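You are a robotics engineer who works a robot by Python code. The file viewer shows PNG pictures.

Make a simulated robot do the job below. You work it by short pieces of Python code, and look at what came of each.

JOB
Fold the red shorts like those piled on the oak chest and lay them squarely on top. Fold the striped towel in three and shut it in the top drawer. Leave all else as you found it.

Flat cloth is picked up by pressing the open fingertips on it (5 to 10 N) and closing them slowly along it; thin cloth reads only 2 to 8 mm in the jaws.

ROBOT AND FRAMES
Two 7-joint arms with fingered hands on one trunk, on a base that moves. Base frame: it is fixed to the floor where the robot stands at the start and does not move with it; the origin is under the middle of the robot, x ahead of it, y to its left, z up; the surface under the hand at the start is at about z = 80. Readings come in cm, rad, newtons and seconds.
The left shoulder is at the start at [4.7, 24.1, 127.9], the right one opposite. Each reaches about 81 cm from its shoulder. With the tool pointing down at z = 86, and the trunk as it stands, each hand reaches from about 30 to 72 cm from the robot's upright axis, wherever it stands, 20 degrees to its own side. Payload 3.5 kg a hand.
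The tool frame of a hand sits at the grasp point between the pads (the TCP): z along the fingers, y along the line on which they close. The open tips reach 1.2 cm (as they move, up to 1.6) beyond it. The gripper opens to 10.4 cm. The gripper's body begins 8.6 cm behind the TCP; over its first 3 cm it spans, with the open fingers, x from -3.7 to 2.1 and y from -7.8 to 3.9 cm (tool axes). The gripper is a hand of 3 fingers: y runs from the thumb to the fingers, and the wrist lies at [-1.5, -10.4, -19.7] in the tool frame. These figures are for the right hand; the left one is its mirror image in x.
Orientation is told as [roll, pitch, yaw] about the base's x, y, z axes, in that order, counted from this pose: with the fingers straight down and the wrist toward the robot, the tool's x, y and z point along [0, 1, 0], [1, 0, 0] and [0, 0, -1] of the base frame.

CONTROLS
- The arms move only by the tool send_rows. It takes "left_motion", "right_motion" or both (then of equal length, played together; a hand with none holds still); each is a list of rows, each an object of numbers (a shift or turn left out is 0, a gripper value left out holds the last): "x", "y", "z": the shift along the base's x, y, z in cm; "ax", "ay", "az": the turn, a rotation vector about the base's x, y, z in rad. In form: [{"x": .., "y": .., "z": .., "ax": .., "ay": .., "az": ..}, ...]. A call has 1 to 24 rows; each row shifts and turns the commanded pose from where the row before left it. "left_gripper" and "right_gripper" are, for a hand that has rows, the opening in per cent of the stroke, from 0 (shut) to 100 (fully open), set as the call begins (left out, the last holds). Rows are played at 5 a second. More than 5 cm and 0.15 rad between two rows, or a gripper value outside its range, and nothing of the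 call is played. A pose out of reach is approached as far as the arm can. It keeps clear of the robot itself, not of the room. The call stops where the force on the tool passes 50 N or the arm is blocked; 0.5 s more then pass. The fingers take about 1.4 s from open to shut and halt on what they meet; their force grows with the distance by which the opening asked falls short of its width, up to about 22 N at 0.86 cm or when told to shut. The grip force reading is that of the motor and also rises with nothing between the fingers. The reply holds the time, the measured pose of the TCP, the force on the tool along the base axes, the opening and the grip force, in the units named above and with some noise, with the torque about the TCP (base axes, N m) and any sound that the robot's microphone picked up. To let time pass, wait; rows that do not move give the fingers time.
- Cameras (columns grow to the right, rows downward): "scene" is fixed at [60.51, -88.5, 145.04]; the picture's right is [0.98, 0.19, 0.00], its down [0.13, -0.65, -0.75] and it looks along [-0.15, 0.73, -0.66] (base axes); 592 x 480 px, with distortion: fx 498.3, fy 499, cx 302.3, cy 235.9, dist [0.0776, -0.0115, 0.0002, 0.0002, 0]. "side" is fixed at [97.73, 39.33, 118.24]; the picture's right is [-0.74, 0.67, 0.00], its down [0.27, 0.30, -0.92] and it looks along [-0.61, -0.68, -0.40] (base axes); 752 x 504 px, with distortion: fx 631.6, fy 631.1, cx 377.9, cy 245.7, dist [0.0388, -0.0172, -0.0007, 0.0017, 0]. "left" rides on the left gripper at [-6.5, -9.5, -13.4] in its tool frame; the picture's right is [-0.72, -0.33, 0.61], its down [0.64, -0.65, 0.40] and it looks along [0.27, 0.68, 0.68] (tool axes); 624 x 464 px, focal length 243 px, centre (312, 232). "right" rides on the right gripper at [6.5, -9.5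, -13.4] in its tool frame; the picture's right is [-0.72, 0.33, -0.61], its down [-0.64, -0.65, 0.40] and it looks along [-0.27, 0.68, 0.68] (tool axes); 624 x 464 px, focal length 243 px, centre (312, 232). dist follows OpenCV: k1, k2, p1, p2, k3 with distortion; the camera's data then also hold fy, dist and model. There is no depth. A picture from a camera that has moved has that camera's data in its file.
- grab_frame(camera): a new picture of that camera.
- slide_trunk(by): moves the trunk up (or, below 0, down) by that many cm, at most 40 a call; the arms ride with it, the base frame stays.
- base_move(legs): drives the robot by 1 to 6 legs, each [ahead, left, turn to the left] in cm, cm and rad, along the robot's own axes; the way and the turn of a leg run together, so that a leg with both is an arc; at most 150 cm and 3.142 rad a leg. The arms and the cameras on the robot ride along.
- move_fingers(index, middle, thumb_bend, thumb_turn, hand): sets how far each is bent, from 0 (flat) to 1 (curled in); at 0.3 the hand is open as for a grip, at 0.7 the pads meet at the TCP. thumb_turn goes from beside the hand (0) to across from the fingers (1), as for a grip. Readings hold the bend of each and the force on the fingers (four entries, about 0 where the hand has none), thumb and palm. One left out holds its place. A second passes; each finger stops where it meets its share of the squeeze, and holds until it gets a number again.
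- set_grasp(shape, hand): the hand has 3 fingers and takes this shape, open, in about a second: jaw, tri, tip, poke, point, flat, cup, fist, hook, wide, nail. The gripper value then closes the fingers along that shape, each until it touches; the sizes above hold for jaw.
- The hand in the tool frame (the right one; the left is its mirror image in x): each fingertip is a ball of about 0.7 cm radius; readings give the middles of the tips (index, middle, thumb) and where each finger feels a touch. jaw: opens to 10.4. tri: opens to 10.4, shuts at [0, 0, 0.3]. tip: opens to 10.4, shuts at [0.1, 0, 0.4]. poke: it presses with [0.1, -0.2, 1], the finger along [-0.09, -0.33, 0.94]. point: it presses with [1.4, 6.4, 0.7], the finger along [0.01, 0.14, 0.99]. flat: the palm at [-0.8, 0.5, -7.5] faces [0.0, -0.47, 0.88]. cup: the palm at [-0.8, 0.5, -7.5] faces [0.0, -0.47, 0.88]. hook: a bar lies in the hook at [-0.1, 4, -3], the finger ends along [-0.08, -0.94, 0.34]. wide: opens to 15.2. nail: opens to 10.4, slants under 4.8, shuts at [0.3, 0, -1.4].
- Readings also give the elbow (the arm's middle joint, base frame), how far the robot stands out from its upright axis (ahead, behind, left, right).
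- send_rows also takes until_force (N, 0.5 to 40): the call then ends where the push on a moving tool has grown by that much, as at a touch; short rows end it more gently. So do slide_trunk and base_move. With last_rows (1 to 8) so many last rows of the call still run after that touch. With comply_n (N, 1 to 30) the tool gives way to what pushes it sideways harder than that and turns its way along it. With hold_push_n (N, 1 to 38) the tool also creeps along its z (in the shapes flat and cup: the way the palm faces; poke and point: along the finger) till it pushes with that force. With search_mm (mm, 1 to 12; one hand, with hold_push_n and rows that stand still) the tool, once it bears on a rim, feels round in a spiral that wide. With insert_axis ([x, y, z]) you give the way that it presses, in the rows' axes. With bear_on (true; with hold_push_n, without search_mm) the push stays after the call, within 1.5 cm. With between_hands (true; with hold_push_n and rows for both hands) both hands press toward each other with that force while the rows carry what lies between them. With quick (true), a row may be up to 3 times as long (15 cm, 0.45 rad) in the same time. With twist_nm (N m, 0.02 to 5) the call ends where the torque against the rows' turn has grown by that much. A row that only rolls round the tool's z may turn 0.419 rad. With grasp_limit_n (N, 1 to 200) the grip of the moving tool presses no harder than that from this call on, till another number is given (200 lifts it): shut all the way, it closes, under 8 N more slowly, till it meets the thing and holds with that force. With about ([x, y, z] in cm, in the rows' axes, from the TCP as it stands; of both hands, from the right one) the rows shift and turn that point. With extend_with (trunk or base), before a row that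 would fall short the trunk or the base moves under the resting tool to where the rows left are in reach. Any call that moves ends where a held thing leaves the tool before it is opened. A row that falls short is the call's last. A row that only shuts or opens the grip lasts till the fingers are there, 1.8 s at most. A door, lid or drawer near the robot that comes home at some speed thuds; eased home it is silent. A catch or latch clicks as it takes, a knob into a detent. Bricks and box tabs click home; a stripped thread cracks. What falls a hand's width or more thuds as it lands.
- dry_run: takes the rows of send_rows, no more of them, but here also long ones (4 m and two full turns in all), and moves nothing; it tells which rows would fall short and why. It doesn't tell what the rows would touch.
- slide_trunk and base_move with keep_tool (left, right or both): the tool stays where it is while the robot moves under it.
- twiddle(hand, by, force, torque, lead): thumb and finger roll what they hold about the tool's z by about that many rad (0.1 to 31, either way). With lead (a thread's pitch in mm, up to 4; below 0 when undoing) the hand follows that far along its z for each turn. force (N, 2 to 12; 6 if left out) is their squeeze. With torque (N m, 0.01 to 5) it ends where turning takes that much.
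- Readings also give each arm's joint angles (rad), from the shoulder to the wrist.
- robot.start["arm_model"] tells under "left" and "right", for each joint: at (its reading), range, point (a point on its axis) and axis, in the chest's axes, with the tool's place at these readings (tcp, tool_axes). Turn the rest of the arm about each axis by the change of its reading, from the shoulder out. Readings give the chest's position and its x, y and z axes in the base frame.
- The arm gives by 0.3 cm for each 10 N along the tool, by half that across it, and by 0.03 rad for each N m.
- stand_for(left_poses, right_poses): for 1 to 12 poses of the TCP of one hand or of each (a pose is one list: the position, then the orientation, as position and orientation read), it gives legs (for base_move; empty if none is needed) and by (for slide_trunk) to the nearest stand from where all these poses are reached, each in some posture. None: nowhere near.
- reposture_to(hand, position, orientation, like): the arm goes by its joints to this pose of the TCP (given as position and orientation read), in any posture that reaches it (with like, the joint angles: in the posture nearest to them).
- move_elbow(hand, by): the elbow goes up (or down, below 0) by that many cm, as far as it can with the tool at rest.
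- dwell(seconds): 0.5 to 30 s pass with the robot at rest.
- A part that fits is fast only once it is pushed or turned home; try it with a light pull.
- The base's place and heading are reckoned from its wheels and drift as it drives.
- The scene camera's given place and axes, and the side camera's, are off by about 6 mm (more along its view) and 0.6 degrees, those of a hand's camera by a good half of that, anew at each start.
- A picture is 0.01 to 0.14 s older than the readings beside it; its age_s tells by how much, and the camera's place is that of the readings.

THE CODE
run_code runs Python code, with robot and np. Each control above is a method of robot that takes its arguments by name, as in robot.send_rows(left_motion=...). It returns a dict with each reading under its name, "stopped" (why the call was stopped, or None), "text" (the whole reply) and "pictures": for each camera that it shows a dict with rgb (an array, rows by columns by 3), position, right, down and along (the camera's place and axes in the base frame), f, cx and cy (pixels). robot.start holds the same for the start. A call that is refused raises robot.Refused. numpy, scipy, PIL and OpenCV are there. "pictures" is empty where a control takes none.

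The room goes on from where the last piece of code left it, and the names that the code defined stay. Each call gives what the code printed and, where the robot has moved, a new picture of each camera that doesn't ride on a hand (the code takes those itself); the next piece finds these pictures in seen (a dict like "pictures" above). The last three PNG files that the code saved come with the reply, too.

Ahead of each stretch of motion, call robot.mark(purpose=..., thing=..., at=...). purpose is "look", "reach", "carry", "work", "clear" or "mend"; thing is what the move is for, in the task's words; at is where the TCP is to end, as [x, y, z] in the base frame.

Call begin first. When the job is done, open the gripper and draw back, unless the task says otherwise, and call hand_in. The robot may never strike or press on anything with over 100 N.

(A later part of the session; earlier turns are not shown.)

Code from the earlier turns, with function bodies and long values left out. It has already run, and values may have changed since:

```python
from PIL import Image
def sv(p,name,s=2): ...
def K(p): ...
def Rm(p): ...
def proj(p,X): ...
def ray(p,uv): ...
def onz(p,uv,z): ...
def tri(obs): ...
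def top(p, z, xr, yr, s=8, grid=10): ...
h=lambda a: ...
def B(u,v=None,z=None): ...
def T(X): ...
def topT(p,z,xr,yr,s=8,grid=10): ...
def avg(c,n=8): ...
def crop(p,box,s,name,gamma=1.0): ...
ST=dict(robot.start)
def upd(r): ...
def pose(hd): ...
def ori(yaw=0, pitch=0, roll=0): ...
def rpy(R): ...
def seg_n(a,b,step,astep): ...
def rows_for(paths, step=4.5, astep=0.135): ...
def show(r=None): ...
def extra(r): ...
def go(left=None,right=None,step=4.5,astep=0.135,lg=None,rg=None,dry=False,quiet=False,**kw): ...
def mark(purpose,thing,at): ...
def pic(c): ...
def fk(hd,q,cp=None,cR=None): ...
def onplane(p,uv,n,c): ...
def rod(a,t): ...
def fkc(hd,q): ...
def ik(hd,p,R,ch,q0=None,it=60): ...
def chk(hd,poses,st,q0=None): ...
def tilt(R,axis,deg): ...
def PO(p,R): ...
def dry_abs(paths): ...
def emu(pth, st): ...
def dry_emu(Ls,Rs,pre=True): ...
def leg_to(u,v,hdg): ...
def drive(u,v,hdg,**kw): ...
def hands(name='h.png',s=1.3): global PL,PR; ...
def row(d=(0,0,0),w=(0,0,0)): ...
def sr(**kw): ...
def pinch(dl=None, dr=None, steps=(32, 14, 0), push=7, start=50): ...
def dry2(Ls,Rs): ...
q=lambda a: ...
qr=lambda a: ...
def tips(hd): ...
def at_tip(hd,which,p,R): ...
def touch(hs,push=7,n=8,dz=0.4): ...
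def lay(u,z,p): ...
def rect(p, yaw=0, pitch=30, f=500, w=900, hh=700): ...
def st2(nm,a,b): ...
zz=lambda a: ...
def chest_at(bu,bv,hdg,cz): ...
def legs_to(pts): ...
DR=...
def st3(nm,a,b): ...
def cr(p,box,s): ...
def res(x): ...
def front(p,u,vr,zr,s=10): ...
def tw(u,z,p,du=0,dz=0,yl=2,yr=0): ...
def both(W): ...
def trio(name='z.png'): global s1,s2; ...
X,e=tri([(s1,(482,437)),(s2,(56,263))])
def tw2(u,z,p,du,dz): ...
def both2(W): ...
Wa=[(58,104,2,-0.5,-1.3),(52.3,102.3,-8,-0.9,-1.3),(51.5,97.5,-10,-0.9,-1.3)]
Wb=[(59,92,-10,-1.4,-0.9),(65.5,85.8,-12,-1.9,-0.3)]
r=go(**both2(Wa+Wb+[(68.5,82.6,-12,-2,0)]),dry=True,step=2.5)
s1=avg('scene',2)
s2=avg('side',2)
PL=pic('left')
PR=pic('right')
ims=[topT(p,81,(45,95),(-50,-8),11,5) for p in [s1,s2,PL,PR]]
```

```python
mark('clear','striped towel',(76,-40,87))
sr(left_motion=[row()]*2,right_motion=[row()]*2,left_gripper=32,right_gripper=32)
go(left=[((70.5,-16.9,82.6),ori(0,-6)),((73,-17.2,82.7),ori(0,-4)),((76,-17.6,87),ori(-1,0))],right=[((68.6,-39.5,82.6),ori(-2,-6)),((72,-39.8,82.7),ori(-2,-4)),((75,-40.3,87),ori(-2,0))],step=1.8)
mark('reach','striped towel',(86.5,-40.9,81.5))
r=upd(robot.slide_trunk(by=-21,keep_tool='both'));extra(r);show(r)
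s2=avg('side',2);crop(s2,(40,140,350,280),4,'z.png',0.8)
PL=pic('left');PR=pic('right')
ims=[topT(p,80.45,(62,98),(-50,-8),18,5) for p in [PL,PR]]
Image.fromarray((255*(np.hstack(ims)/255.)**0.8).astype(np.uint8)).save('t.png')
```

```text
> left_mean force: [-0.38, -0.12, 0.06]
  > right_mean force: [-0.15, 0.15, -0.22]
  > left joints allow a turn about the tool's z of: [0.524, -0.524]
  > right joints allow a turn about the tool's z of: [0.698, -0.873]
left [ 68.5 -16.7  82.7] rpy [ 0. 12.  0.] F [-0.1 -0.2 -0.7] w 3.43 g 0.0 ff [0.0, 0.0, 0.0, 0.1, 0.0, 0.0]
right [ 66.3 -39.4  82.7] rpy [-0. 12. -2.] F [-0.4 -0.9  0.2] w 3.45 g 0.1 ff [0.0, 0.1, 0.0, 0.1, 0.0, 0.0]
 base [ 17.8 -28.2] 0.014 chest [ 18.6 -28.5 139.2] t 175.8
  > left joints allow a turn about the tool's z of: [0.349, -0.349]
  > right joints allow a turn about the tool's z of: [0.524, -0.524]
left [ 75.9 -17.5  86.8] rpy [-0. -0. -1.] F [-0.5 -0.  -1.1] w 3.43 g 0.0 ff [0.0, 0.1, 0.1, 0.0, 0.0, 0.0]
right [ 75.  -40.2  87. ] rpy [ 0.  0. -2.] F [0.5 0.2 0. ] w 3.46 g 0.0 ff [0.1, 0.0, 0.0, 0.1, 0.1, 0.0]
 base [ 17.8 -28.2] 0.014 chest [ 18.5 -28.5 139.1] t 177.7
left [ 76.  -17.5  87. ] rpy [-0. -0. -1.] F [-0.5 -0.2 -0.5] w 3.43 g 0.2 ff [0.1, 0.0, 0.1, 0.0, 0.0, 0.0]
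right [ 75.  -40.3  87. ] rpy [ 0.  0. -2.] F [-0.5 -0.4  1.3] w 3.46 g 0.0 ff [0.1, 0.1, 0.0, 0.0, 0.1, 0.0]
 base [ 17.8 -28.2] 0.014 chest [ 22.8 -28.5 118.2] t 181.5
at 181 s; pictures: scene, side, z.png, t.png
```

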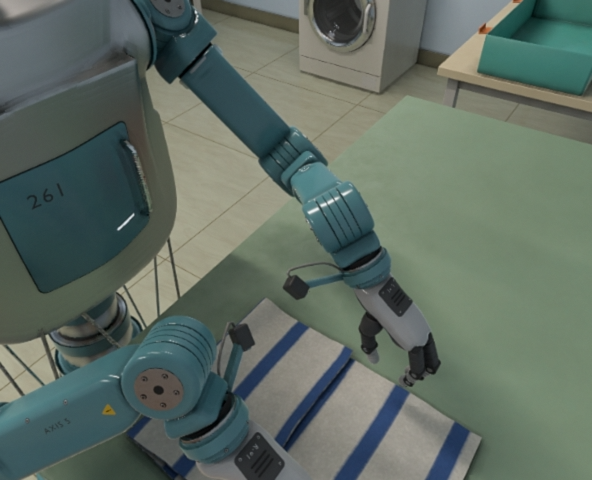

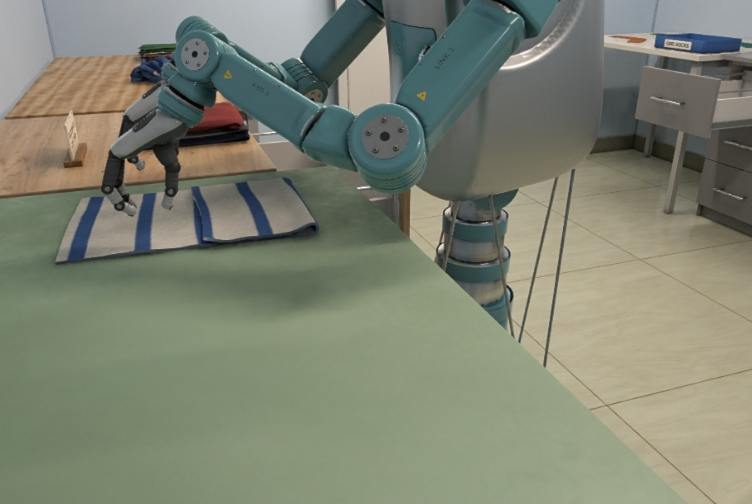

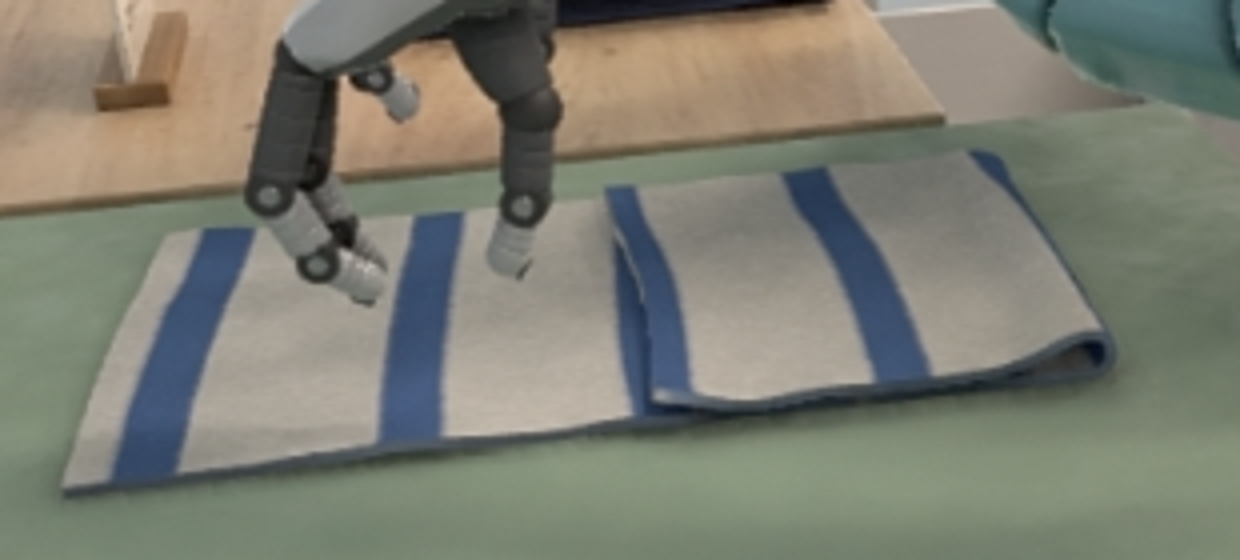

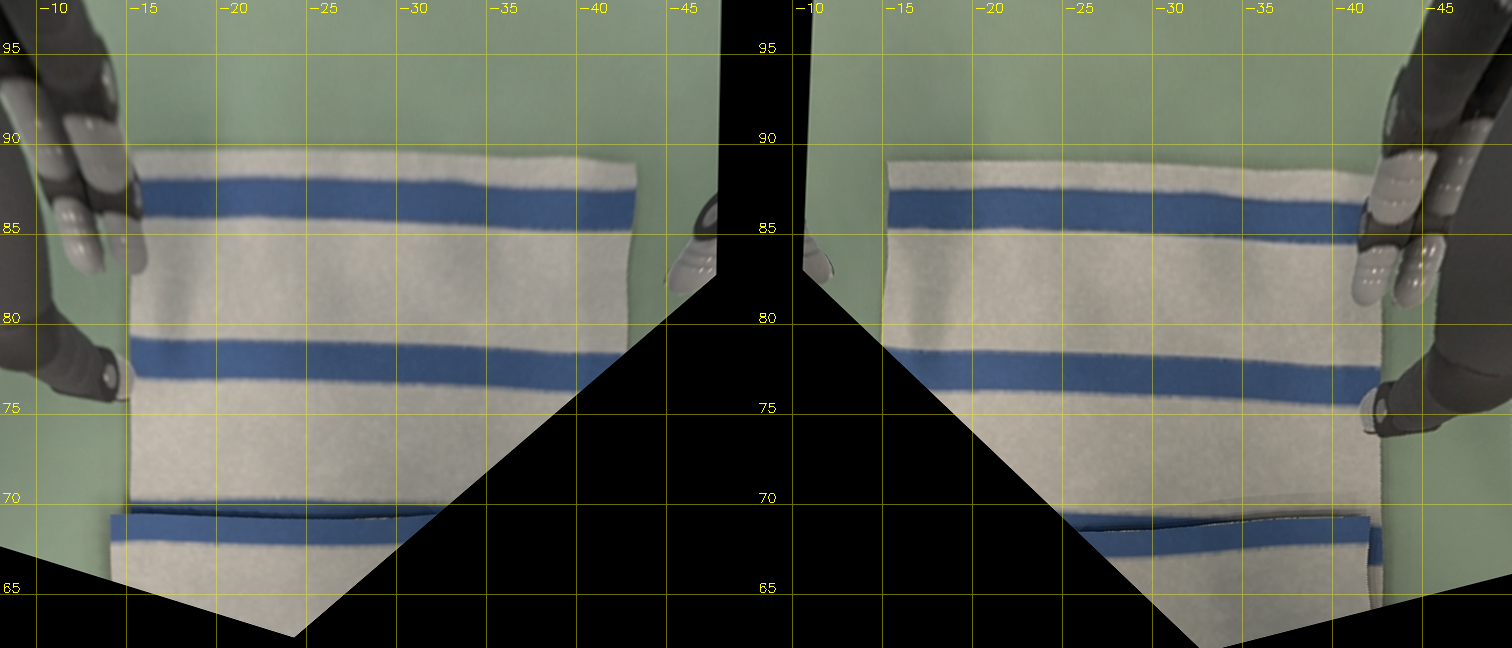

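```python
kw=dict(left=[((85,-17.7,85),ori(-1,0)),((87.1,-17.7,82.6),ori(-1,0))],right=[((84.2,-40.6,85),ori(-2,0)),((86.3,-40.6,82.6),ori(-2,0))])
r=go(**kw,dry=True)
if 'every row' in r['text']:
    go(**kw,step=3,quiet=True)
    touch(('left','right'),7)
    hands('h0.png')
    pinch((-1,0,0),(-1,0,0),steps=(18,0),push=7,start=32)
    hands()
    s2=avg('side',2);crop(s2,(30,140,230,290),5,'z.png',0.8)
```

```text
4 rows; every row is in reach
left fingertips at the last pose, as now bent (base frame): [[75.7, -51.0, 82.1], [76.4, -49.5, 82.1], [71.5, -48.5, 82.2]]
right fingertips at the last pose, as now bent (base frame): [[66.8, -70.8, 82.2], [66.1, -72.4, 82.2], [62.1, -69.4, 82.3]]
left [ 87.  -17.8  81.5] rpy [ 0. -0. -1.] F [-0.2 -0.1  5.4] w 3.45 g 0.0 ff [0.0, 0.1, 0.1, 0.0, 0.0, 0.0]
right [ 86.4 -40.5  81.5] rpy [-0.  0. -2.] F [ 0.7 -0.5  6.1] w 3.27 g 0.0 ff [0.0, 0.0, 0.1, 0.1, 0.0, 0.1]
 base [ 17.8 -28.2] 0.014 chest [ 22.7 -28.5 118.3] t 185.8
left [ 85.7 -17.8  81.3] rpy [-0. -1. -1.] F [1.1 0.5 8.6] w 0.54 g 22.8 ff [0.0, 0.1, 0.0, 0.1, 0.1, 0.0]
right [ 85.1 -40.6  81.2] rpy [ 0. -0. -2.] F [0.9 1.2 8. ] w 0.98 g 21.8 ff [0.0, 0.1, 0.0, 0.0, 0.0, 0.0]
 base [ 17.8 -28.2] 0.014 chest [ 22.7 -28.5 118.3] t 188.2
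at 189 s; pictures: scene, side, h0.png, h.png, z.png
```

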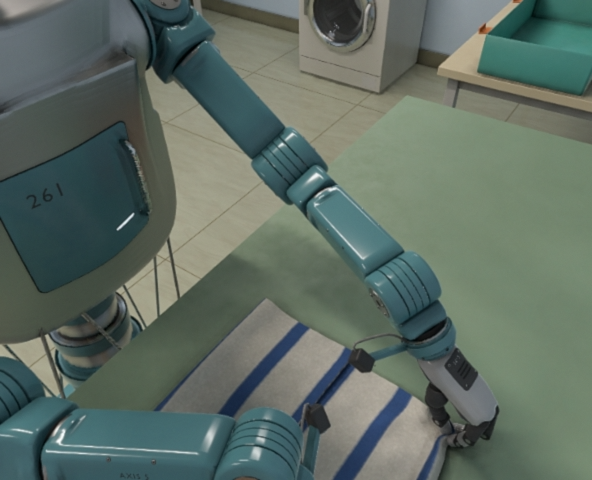

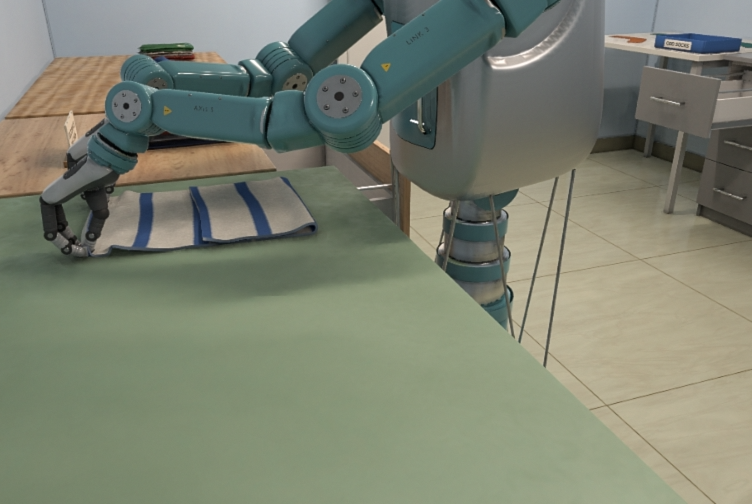

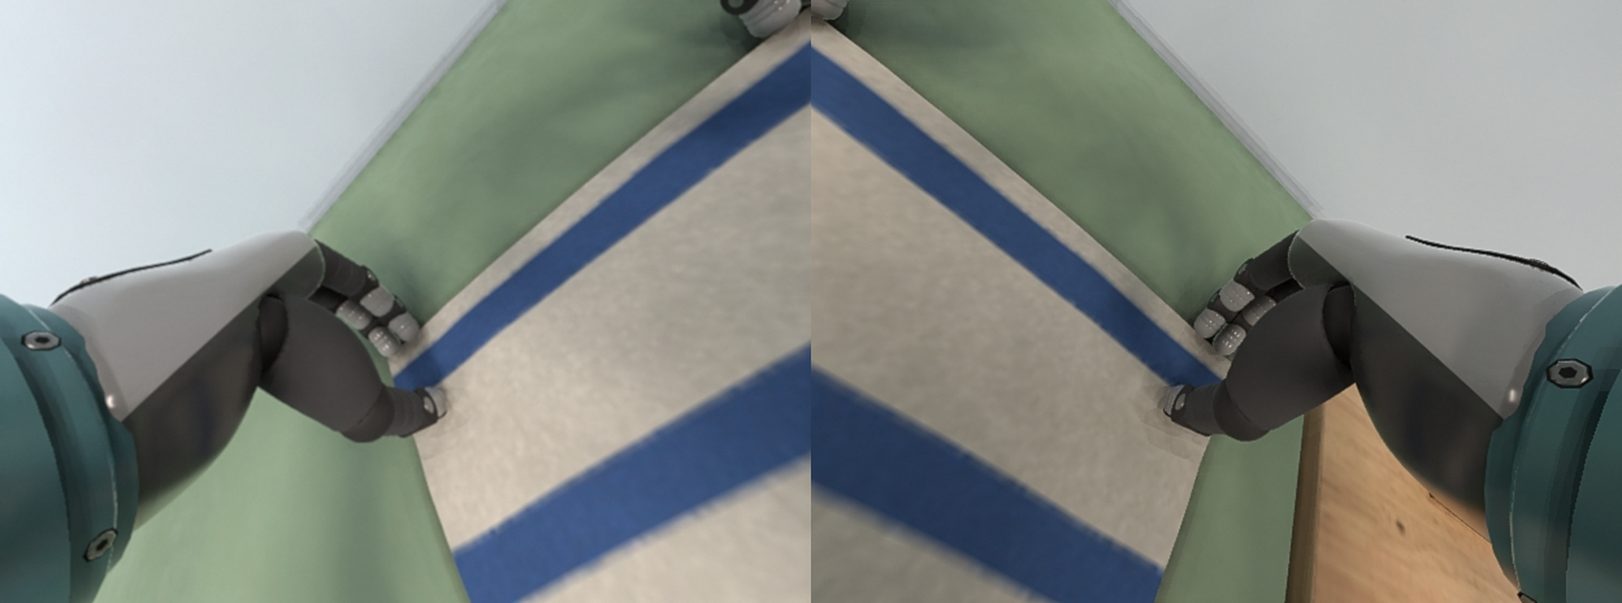

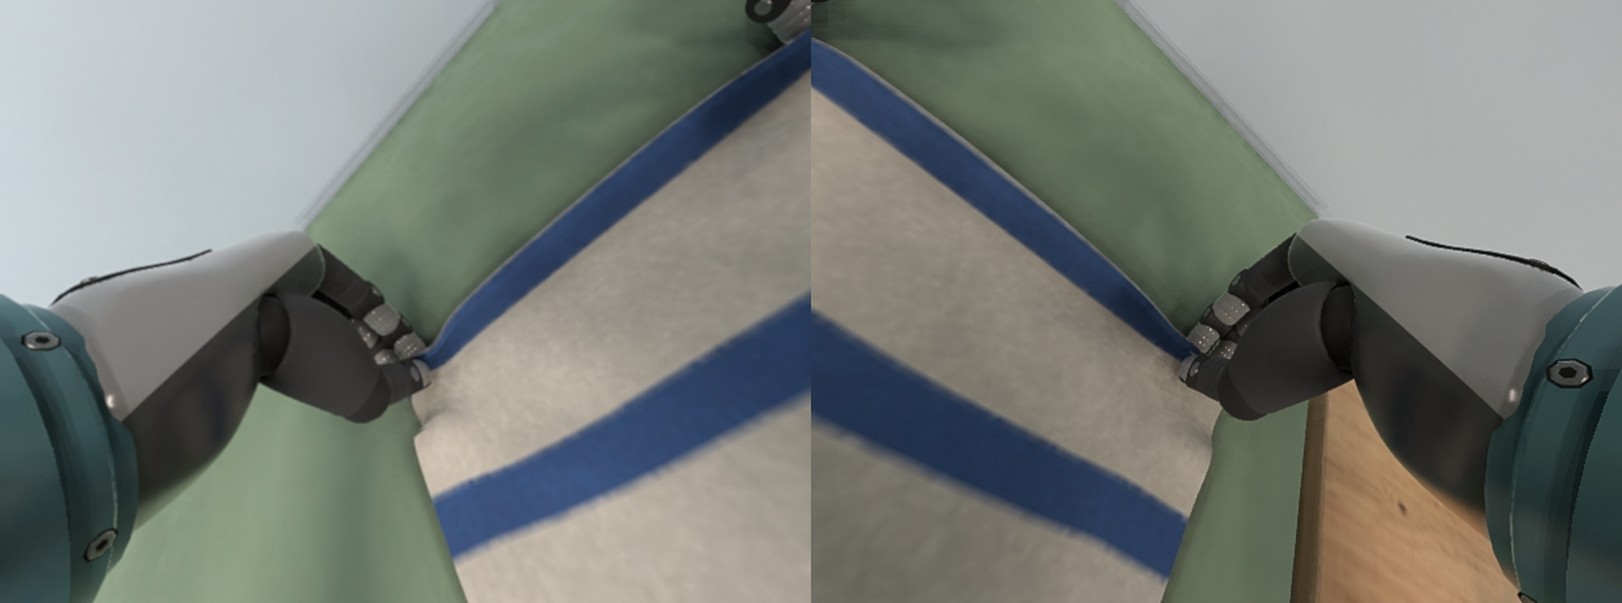

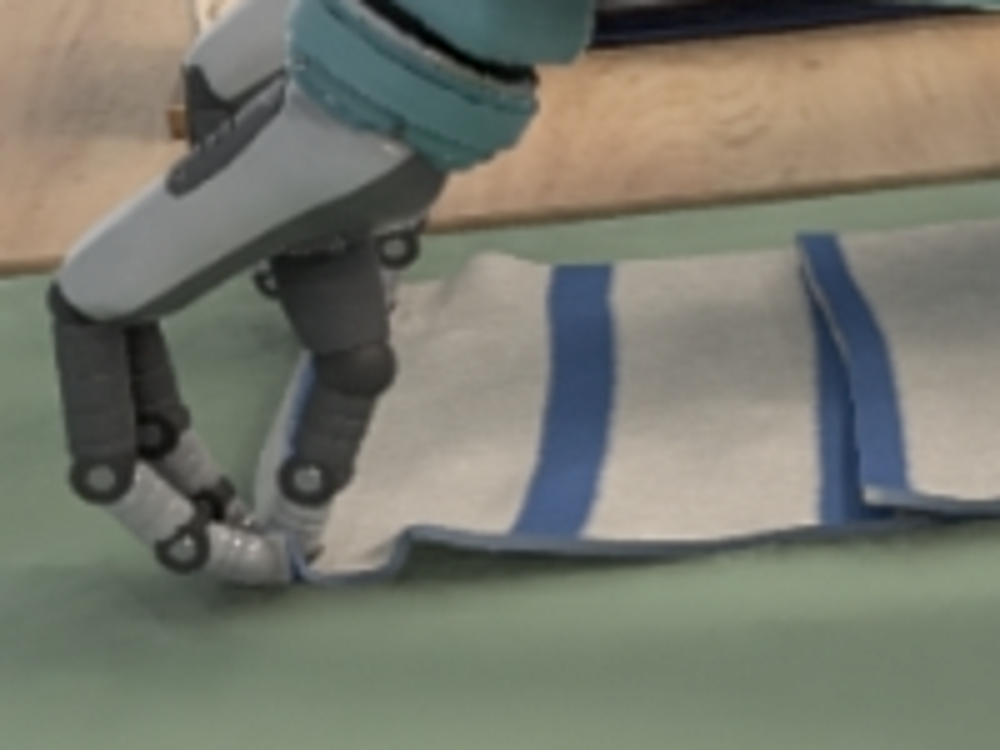

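```python
def tw3(u,z,p,du=0):
    v=-17.8+(85-u)*0.035
    return ((u,v,z),ori(-1,p)),((u+du,v-22.75,z),ori(-2,p))
def both3(W): return dict(left=[tw3(*w)[0] for w in W],right=[tw3(*w)[1] for w in W])
c0=ST['chest position'][2]
Wa=[(84.5,83,0,-0.5),(77.5,85.5,0,-0.3)]
Wb=[(70,95.5,3,0),(62,91,5,0.3),(56.5,85.5,5,0.5),(55.2,83.9,5,0.6)]
a=both3(Wa);b=both3(Wb+[(50,84,3,0)]);s0=(17.8,-28.2,0.8,c0);s1_=(17.8,-28.2,0.8,c0+10)
dry2([(a['left'],s0),(b['left'],s1_)],[(a['right'],s0),(b['right'],s1_)])
mark('work','striped towel',tw3(*Wb[-1])[1][0])
go(**a,step=1.8)
if min(ST['left_grip_force'],ST['right_grip_force'])>10:
    r=upd(robot.slide_trunk(by=9.5));show(r)
hands();s2=pic('side');crop(s2,(40,100,350,280),4,'z.png',0.8)
r=go(**b,dry=True,step=2)
```

```text
7 7 every row is in reach
  > left joints allow a turn about the tool's z of: [1.571, -1.571]
  > right joints allow a turn about the tool's z of: [1.571, -1.92]
left [ 77.4 -17.7  84.9] rpy [ 0.  0. -1.] F [-0.2 -0.5 -0.6] w 0.0 g 22.0 ff [0.0, 0.1, 0.0, 0.1, 0.1, 0.1]
right [ 77.  -40.4  85.2] rpy [-0.  0. -2.] F [ 0.7  0.8 -0.8] w 0.75 g 21.6 ff [0.0, 0.1, 0.0, 0.0, 0.0, 0.0]
 base [ 17.8 -28.2] 0.014 chest [ 22.9 -28.5 118.2] t 190.8
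left [ 77.3 -17.6  94.3] rpy [ 0.  1. -1.] F [-0.2 -0.4  0. ] w 0.0 g 22.1 ff [0.0, 0.1, 0.0, 0.0, 0.0, 0.0]
right [ 77.1 -40.3  94.4] rpy [-0.  0. -2.] F [0.4 0.7 0. ] w 0.75 g 22.0 ff [0.1, 0.0, 0.1, 0.0, 0.0, 0.1]
 base [ 17.8 -28.2] 0.014 chest [ 20.4 -28.5 127.7] t 192.7
18 rows; every row is in reach
left fingertips at the last pose, as now bent (base frame): [[40.2, -35.3, 83.6], [40.7, -33.5, 83.6], [39.3, -34.1, 83.8]]
right fingertips at the last pose, as now bent (base frame): [[32.2, -55.4, 83.8], [31.4, -56.7, 83.8], [30.5, -55.0, 83.9]]
at 193 s; pictures: scene, side, h.png, z.png
```

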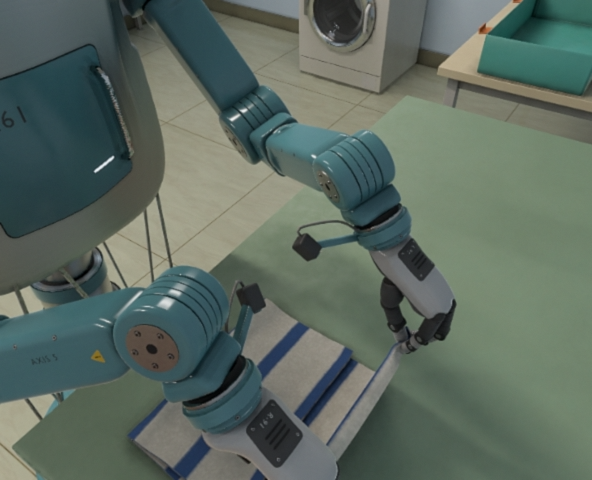

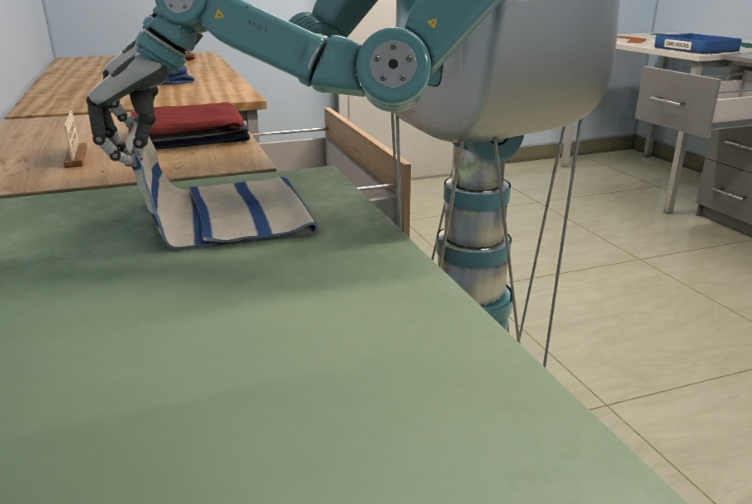

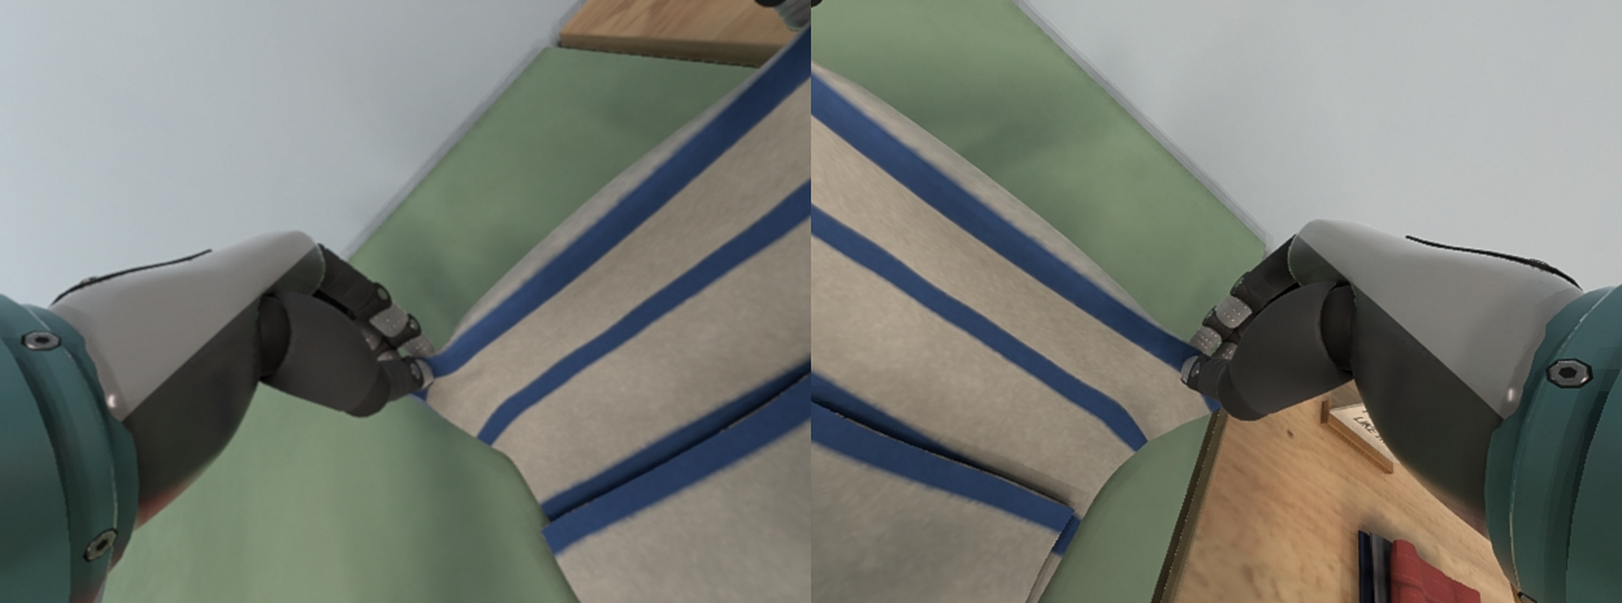

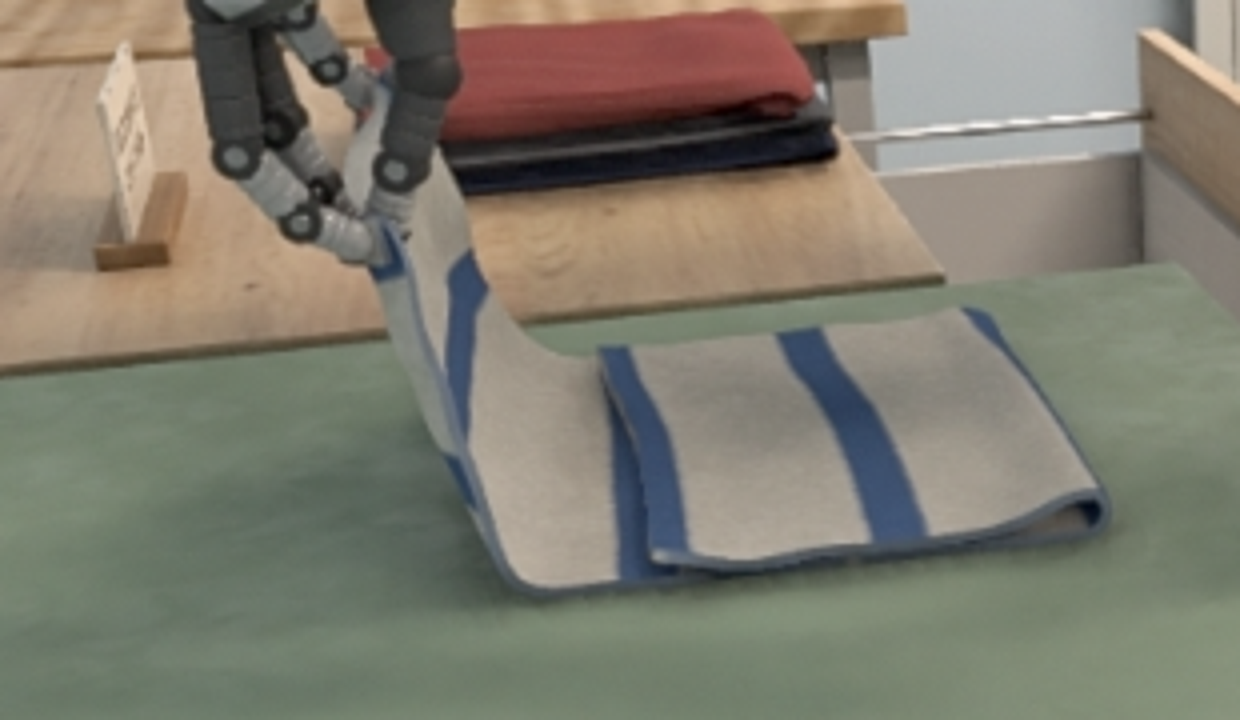

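```python
go(**both3([(70,96,3,0),(62,91.5,5,0.3),(56.3,85.8,5,0.5),(54.8,84.0,5,0.6)]),step=1.8)
s1=avg('scene',2);s2=avg('side',2);hands()
ims=[topT(p,81.5,(45,80),(-50,-8),11,5) for p in [s1,s2,PL,PR]]
Image.fromarray((255*(np.hstack(ims)/255.)**0.8).astype(np.uint8)).save('t.png')
crop(s2,(150,140,350,270),6,'z.png',0.8)
```

```text
> left joints allow a turn about the tool's z of: [4.887, -0.873]
  > right joints allow a turn about the tool's z of: [0.873, -5.061]
left [ 54.7 -16.7  84.1] rpy [-0. -5. -1.] F [ 0.7 -0.5  1.1] w 0.0 g 21.9 ff [0.0, 0.0, 0.0, 0.0, 0.0, 0.0]
right [ 55.2 -39.3  84.1] rpy [-0. -5. -2.] F [-0.  -0.2  0.8] w 0.74 g 21.8 ff [0.1, 0.1, 0.1, 0.0, 0.0, 0.0]
 base [ 17.8 -28.2] 0.014 chest [ 20.3 -28.6 127.7] t 197.0
at 197 s; pictures: scene, side, h.png, t.png, z.png
```

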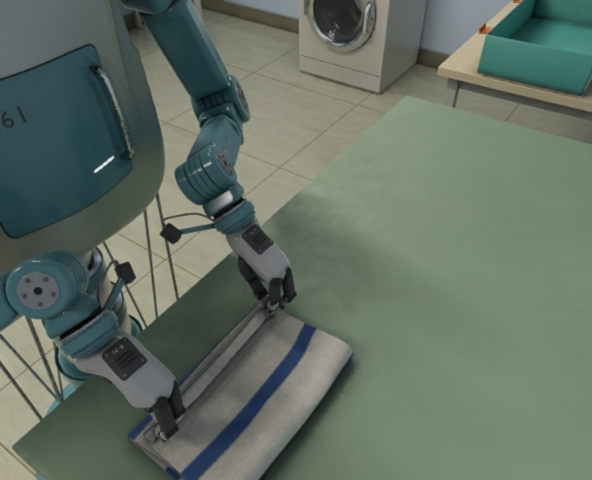

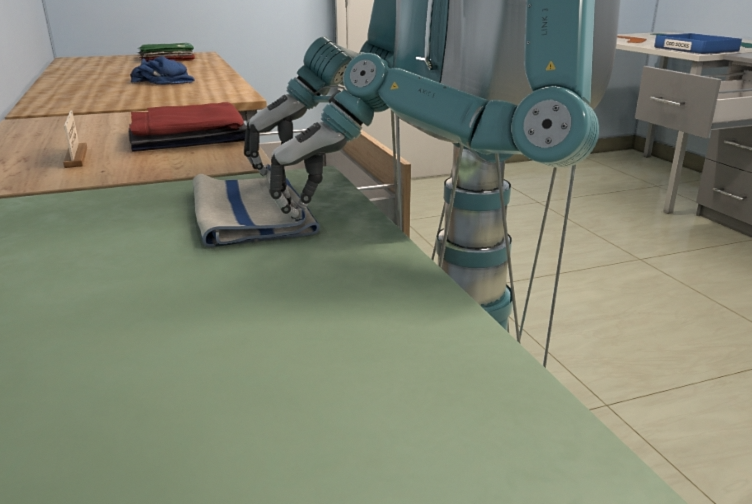

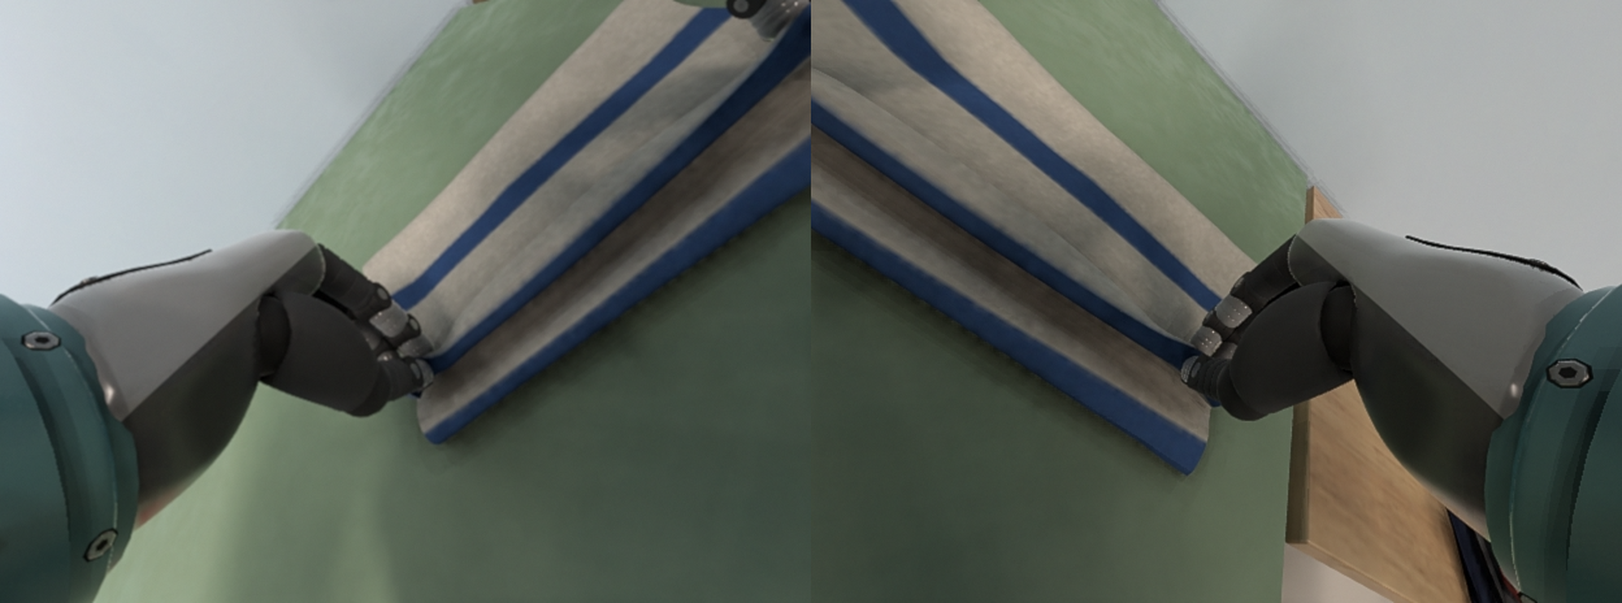

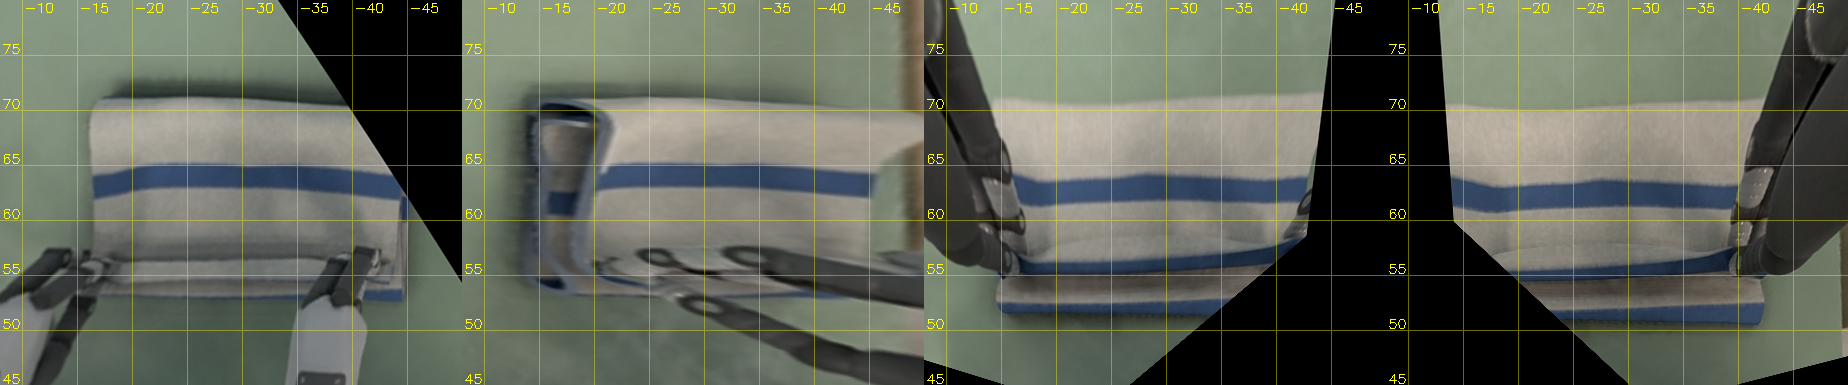

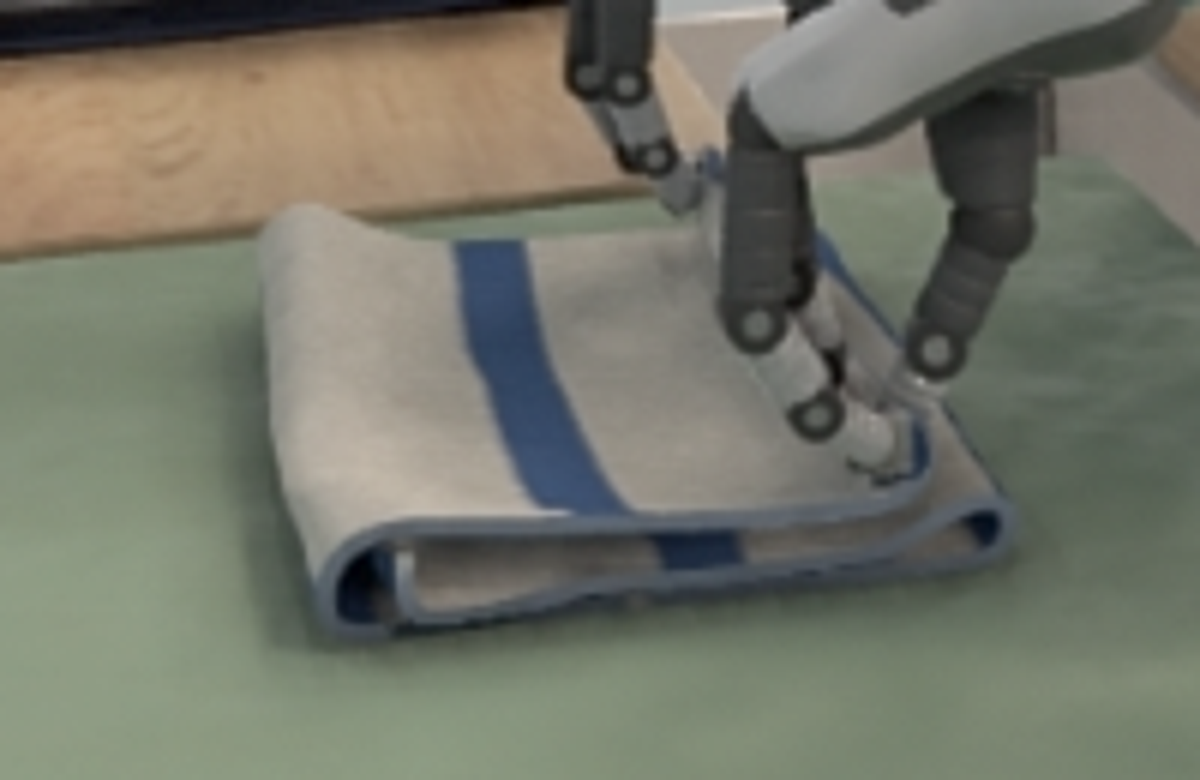

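```python
mark('mend','striped towel',tw3(56.7,83.2,5,0.9)[1][0])
go(**both3([(57.2,84.0,5,0.9),(56.7,83.2,5,0.9)]),step=1.0)
s2=avg('side',3);crop(s2,(150,140,350,270),6,'z.png',0.8)
```

```text
> left joints allow a turn about the tool's z of: [4.538, -0.873]
  > right joints allow a turn about the tool's z of: [0.873, -4.538]
left [ 56.8 -16.8  83.2] rpy [-0. -5. -1.] F [ 0.7 -0.5  1.7] w 0.0 g 21.9 ff [0.0, 0.1, 0.1, 0.0, 0.1, 0.0]
right [ 57.7 -39.6  83.2] rpy [ 0. -5. -2.] F [-0.9  0.5 -0.3] w 0.74 g 21.3 ff [0.0, 0.0, 0.1, 0.1, 0.1, 0.1]
 base [ 17.8 -28.2] 0.014 chest [ 20.4 -28.6 127.7] t 198.3
at 198 s; pictures: scene, side, z.png
```

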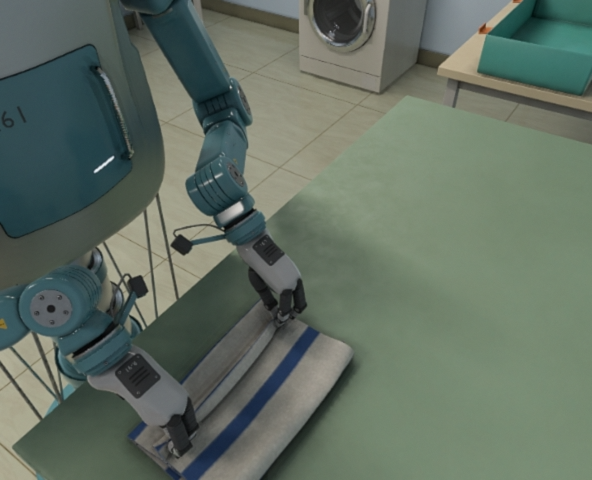

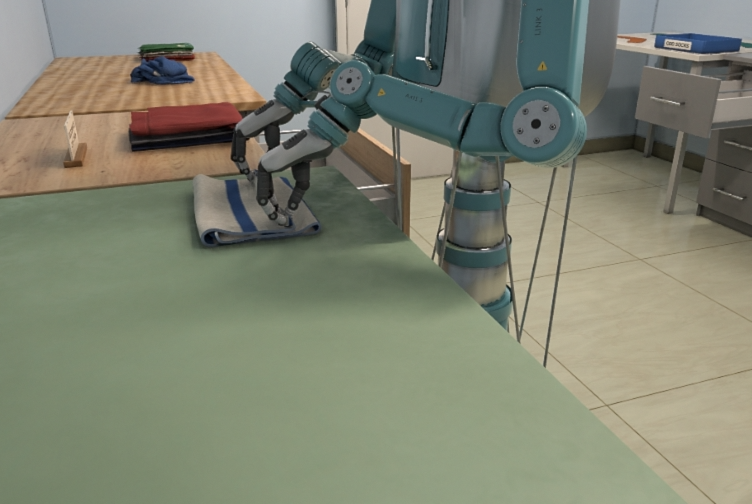

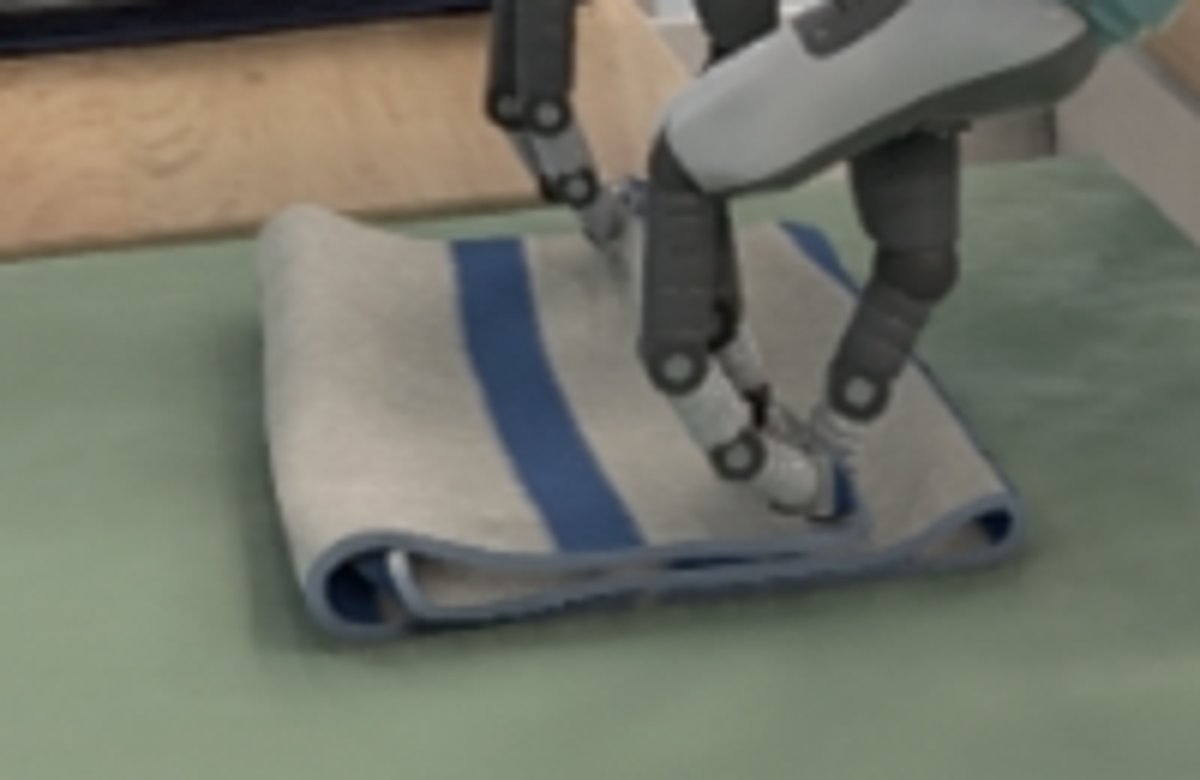

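```python
mark('clear','striped towel',(52,-39.4,86))
sr(left_motion=[row((-0.4,0,0.2))]*2,right_motion=[row((-0.4,0,0.2))]*2,left_gripper=25,right_gripper=25)
go(**both3([(52.5,83.7,0,0.5),(50.8,84,-2,0.2),(52,88,-4,0)]),step=1.6,quiet=True)
mark('reach','striped towel',(68,-39.5,82.5))
go(left=[((60,-17,91),ori(-1,-8)),((67,-17.4,89),ori(-1,-10))],right=[((60,-39.3,91),ori(-1,-8)),((67,-39.5,89),ori(-1,-10))],lg=62,rg=62,step=3)
s1=avg('scene',2);s2=avg('side',3);hands()
ims=[topT(p,82,(45,80),(-50,-8),11,5) for p in [s1,s2,PL,PR]]
Image.fromarray((255*(np.hstack(ims)/255.)**0.8).astype(np.uint8)).save('t.png')
crop(s2,(150,140,350,270),6,'z.png',0.8)
for nm,a_,b_ in [('floor FL',(543,533),(902,258)),('front top L',(462,560),(878,137)),('rail front',(507,548),(887,198))]:
    X,e=tri([(DR[0],q(a_)),(DR[1],qr(b_))]);print(nm,T(X).round(1),np.round(e,2))
```

```text
> left joints allow a turn about the tool's z of: [4.538, -0.873]
  > right joints allow a turn about the tool's z of: [0.873, -4.712]
left [ 55.9 -16.9  83.5] rpy [-0. -5. -1.] F [-0.2  0.4  0.5] w 2.49 g 0.2 ff [0.0, 0.0, 0.0, 0.0, 0.1, 0.1]
right [ 56.9 -39.6  83.5] rpy [ 0. -5. -2.] F [-0.7  0.8  0.2] w 2.57 g 0.0 ff [0.0, 0.0, 0.0, 0.0, 0.0, 0.0]
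 base [ 17.8 -28.2] 0.014 chest [ 20.4 -28.6 127.7] t 199.2
  > left joints allow a turn about the tool's z of: [1.92, -1.396]
  > right joints allow a turn about the tool's z of: [1.222, -2.094]
left [ 67.1 -17.3  89.1] rpy [ 0. 10. -1.] F [ 0.  -0.1 -0.9] w 6.35 g 0.1 ff [0.0, 0.1, 0.0, 0.0, 0.0, 0.0]
right [ 66.9 -39.4  88.9] rpy [ 0. 10. -1.] F [0.4 0.2 1. ] w 6.28 g 0.1 ff [0.1, 0.1, 0.1, 0.1, 0.0, 0.0]
 base [ 17.8 -28.2] 0.014 chest [ 20.3 -28.5 127.8] t 203.1
floor FL [ 23.8 -59.8  58. ] [0.28 0.28]
front top L [ 23.1 -59.3  82.5] [0.58 0.58]
rail front [ 23.4 -60.3  73.5] [0.37 0.37]
at 203 s; pictures: scene, side, h.png, t.png, z.png
```

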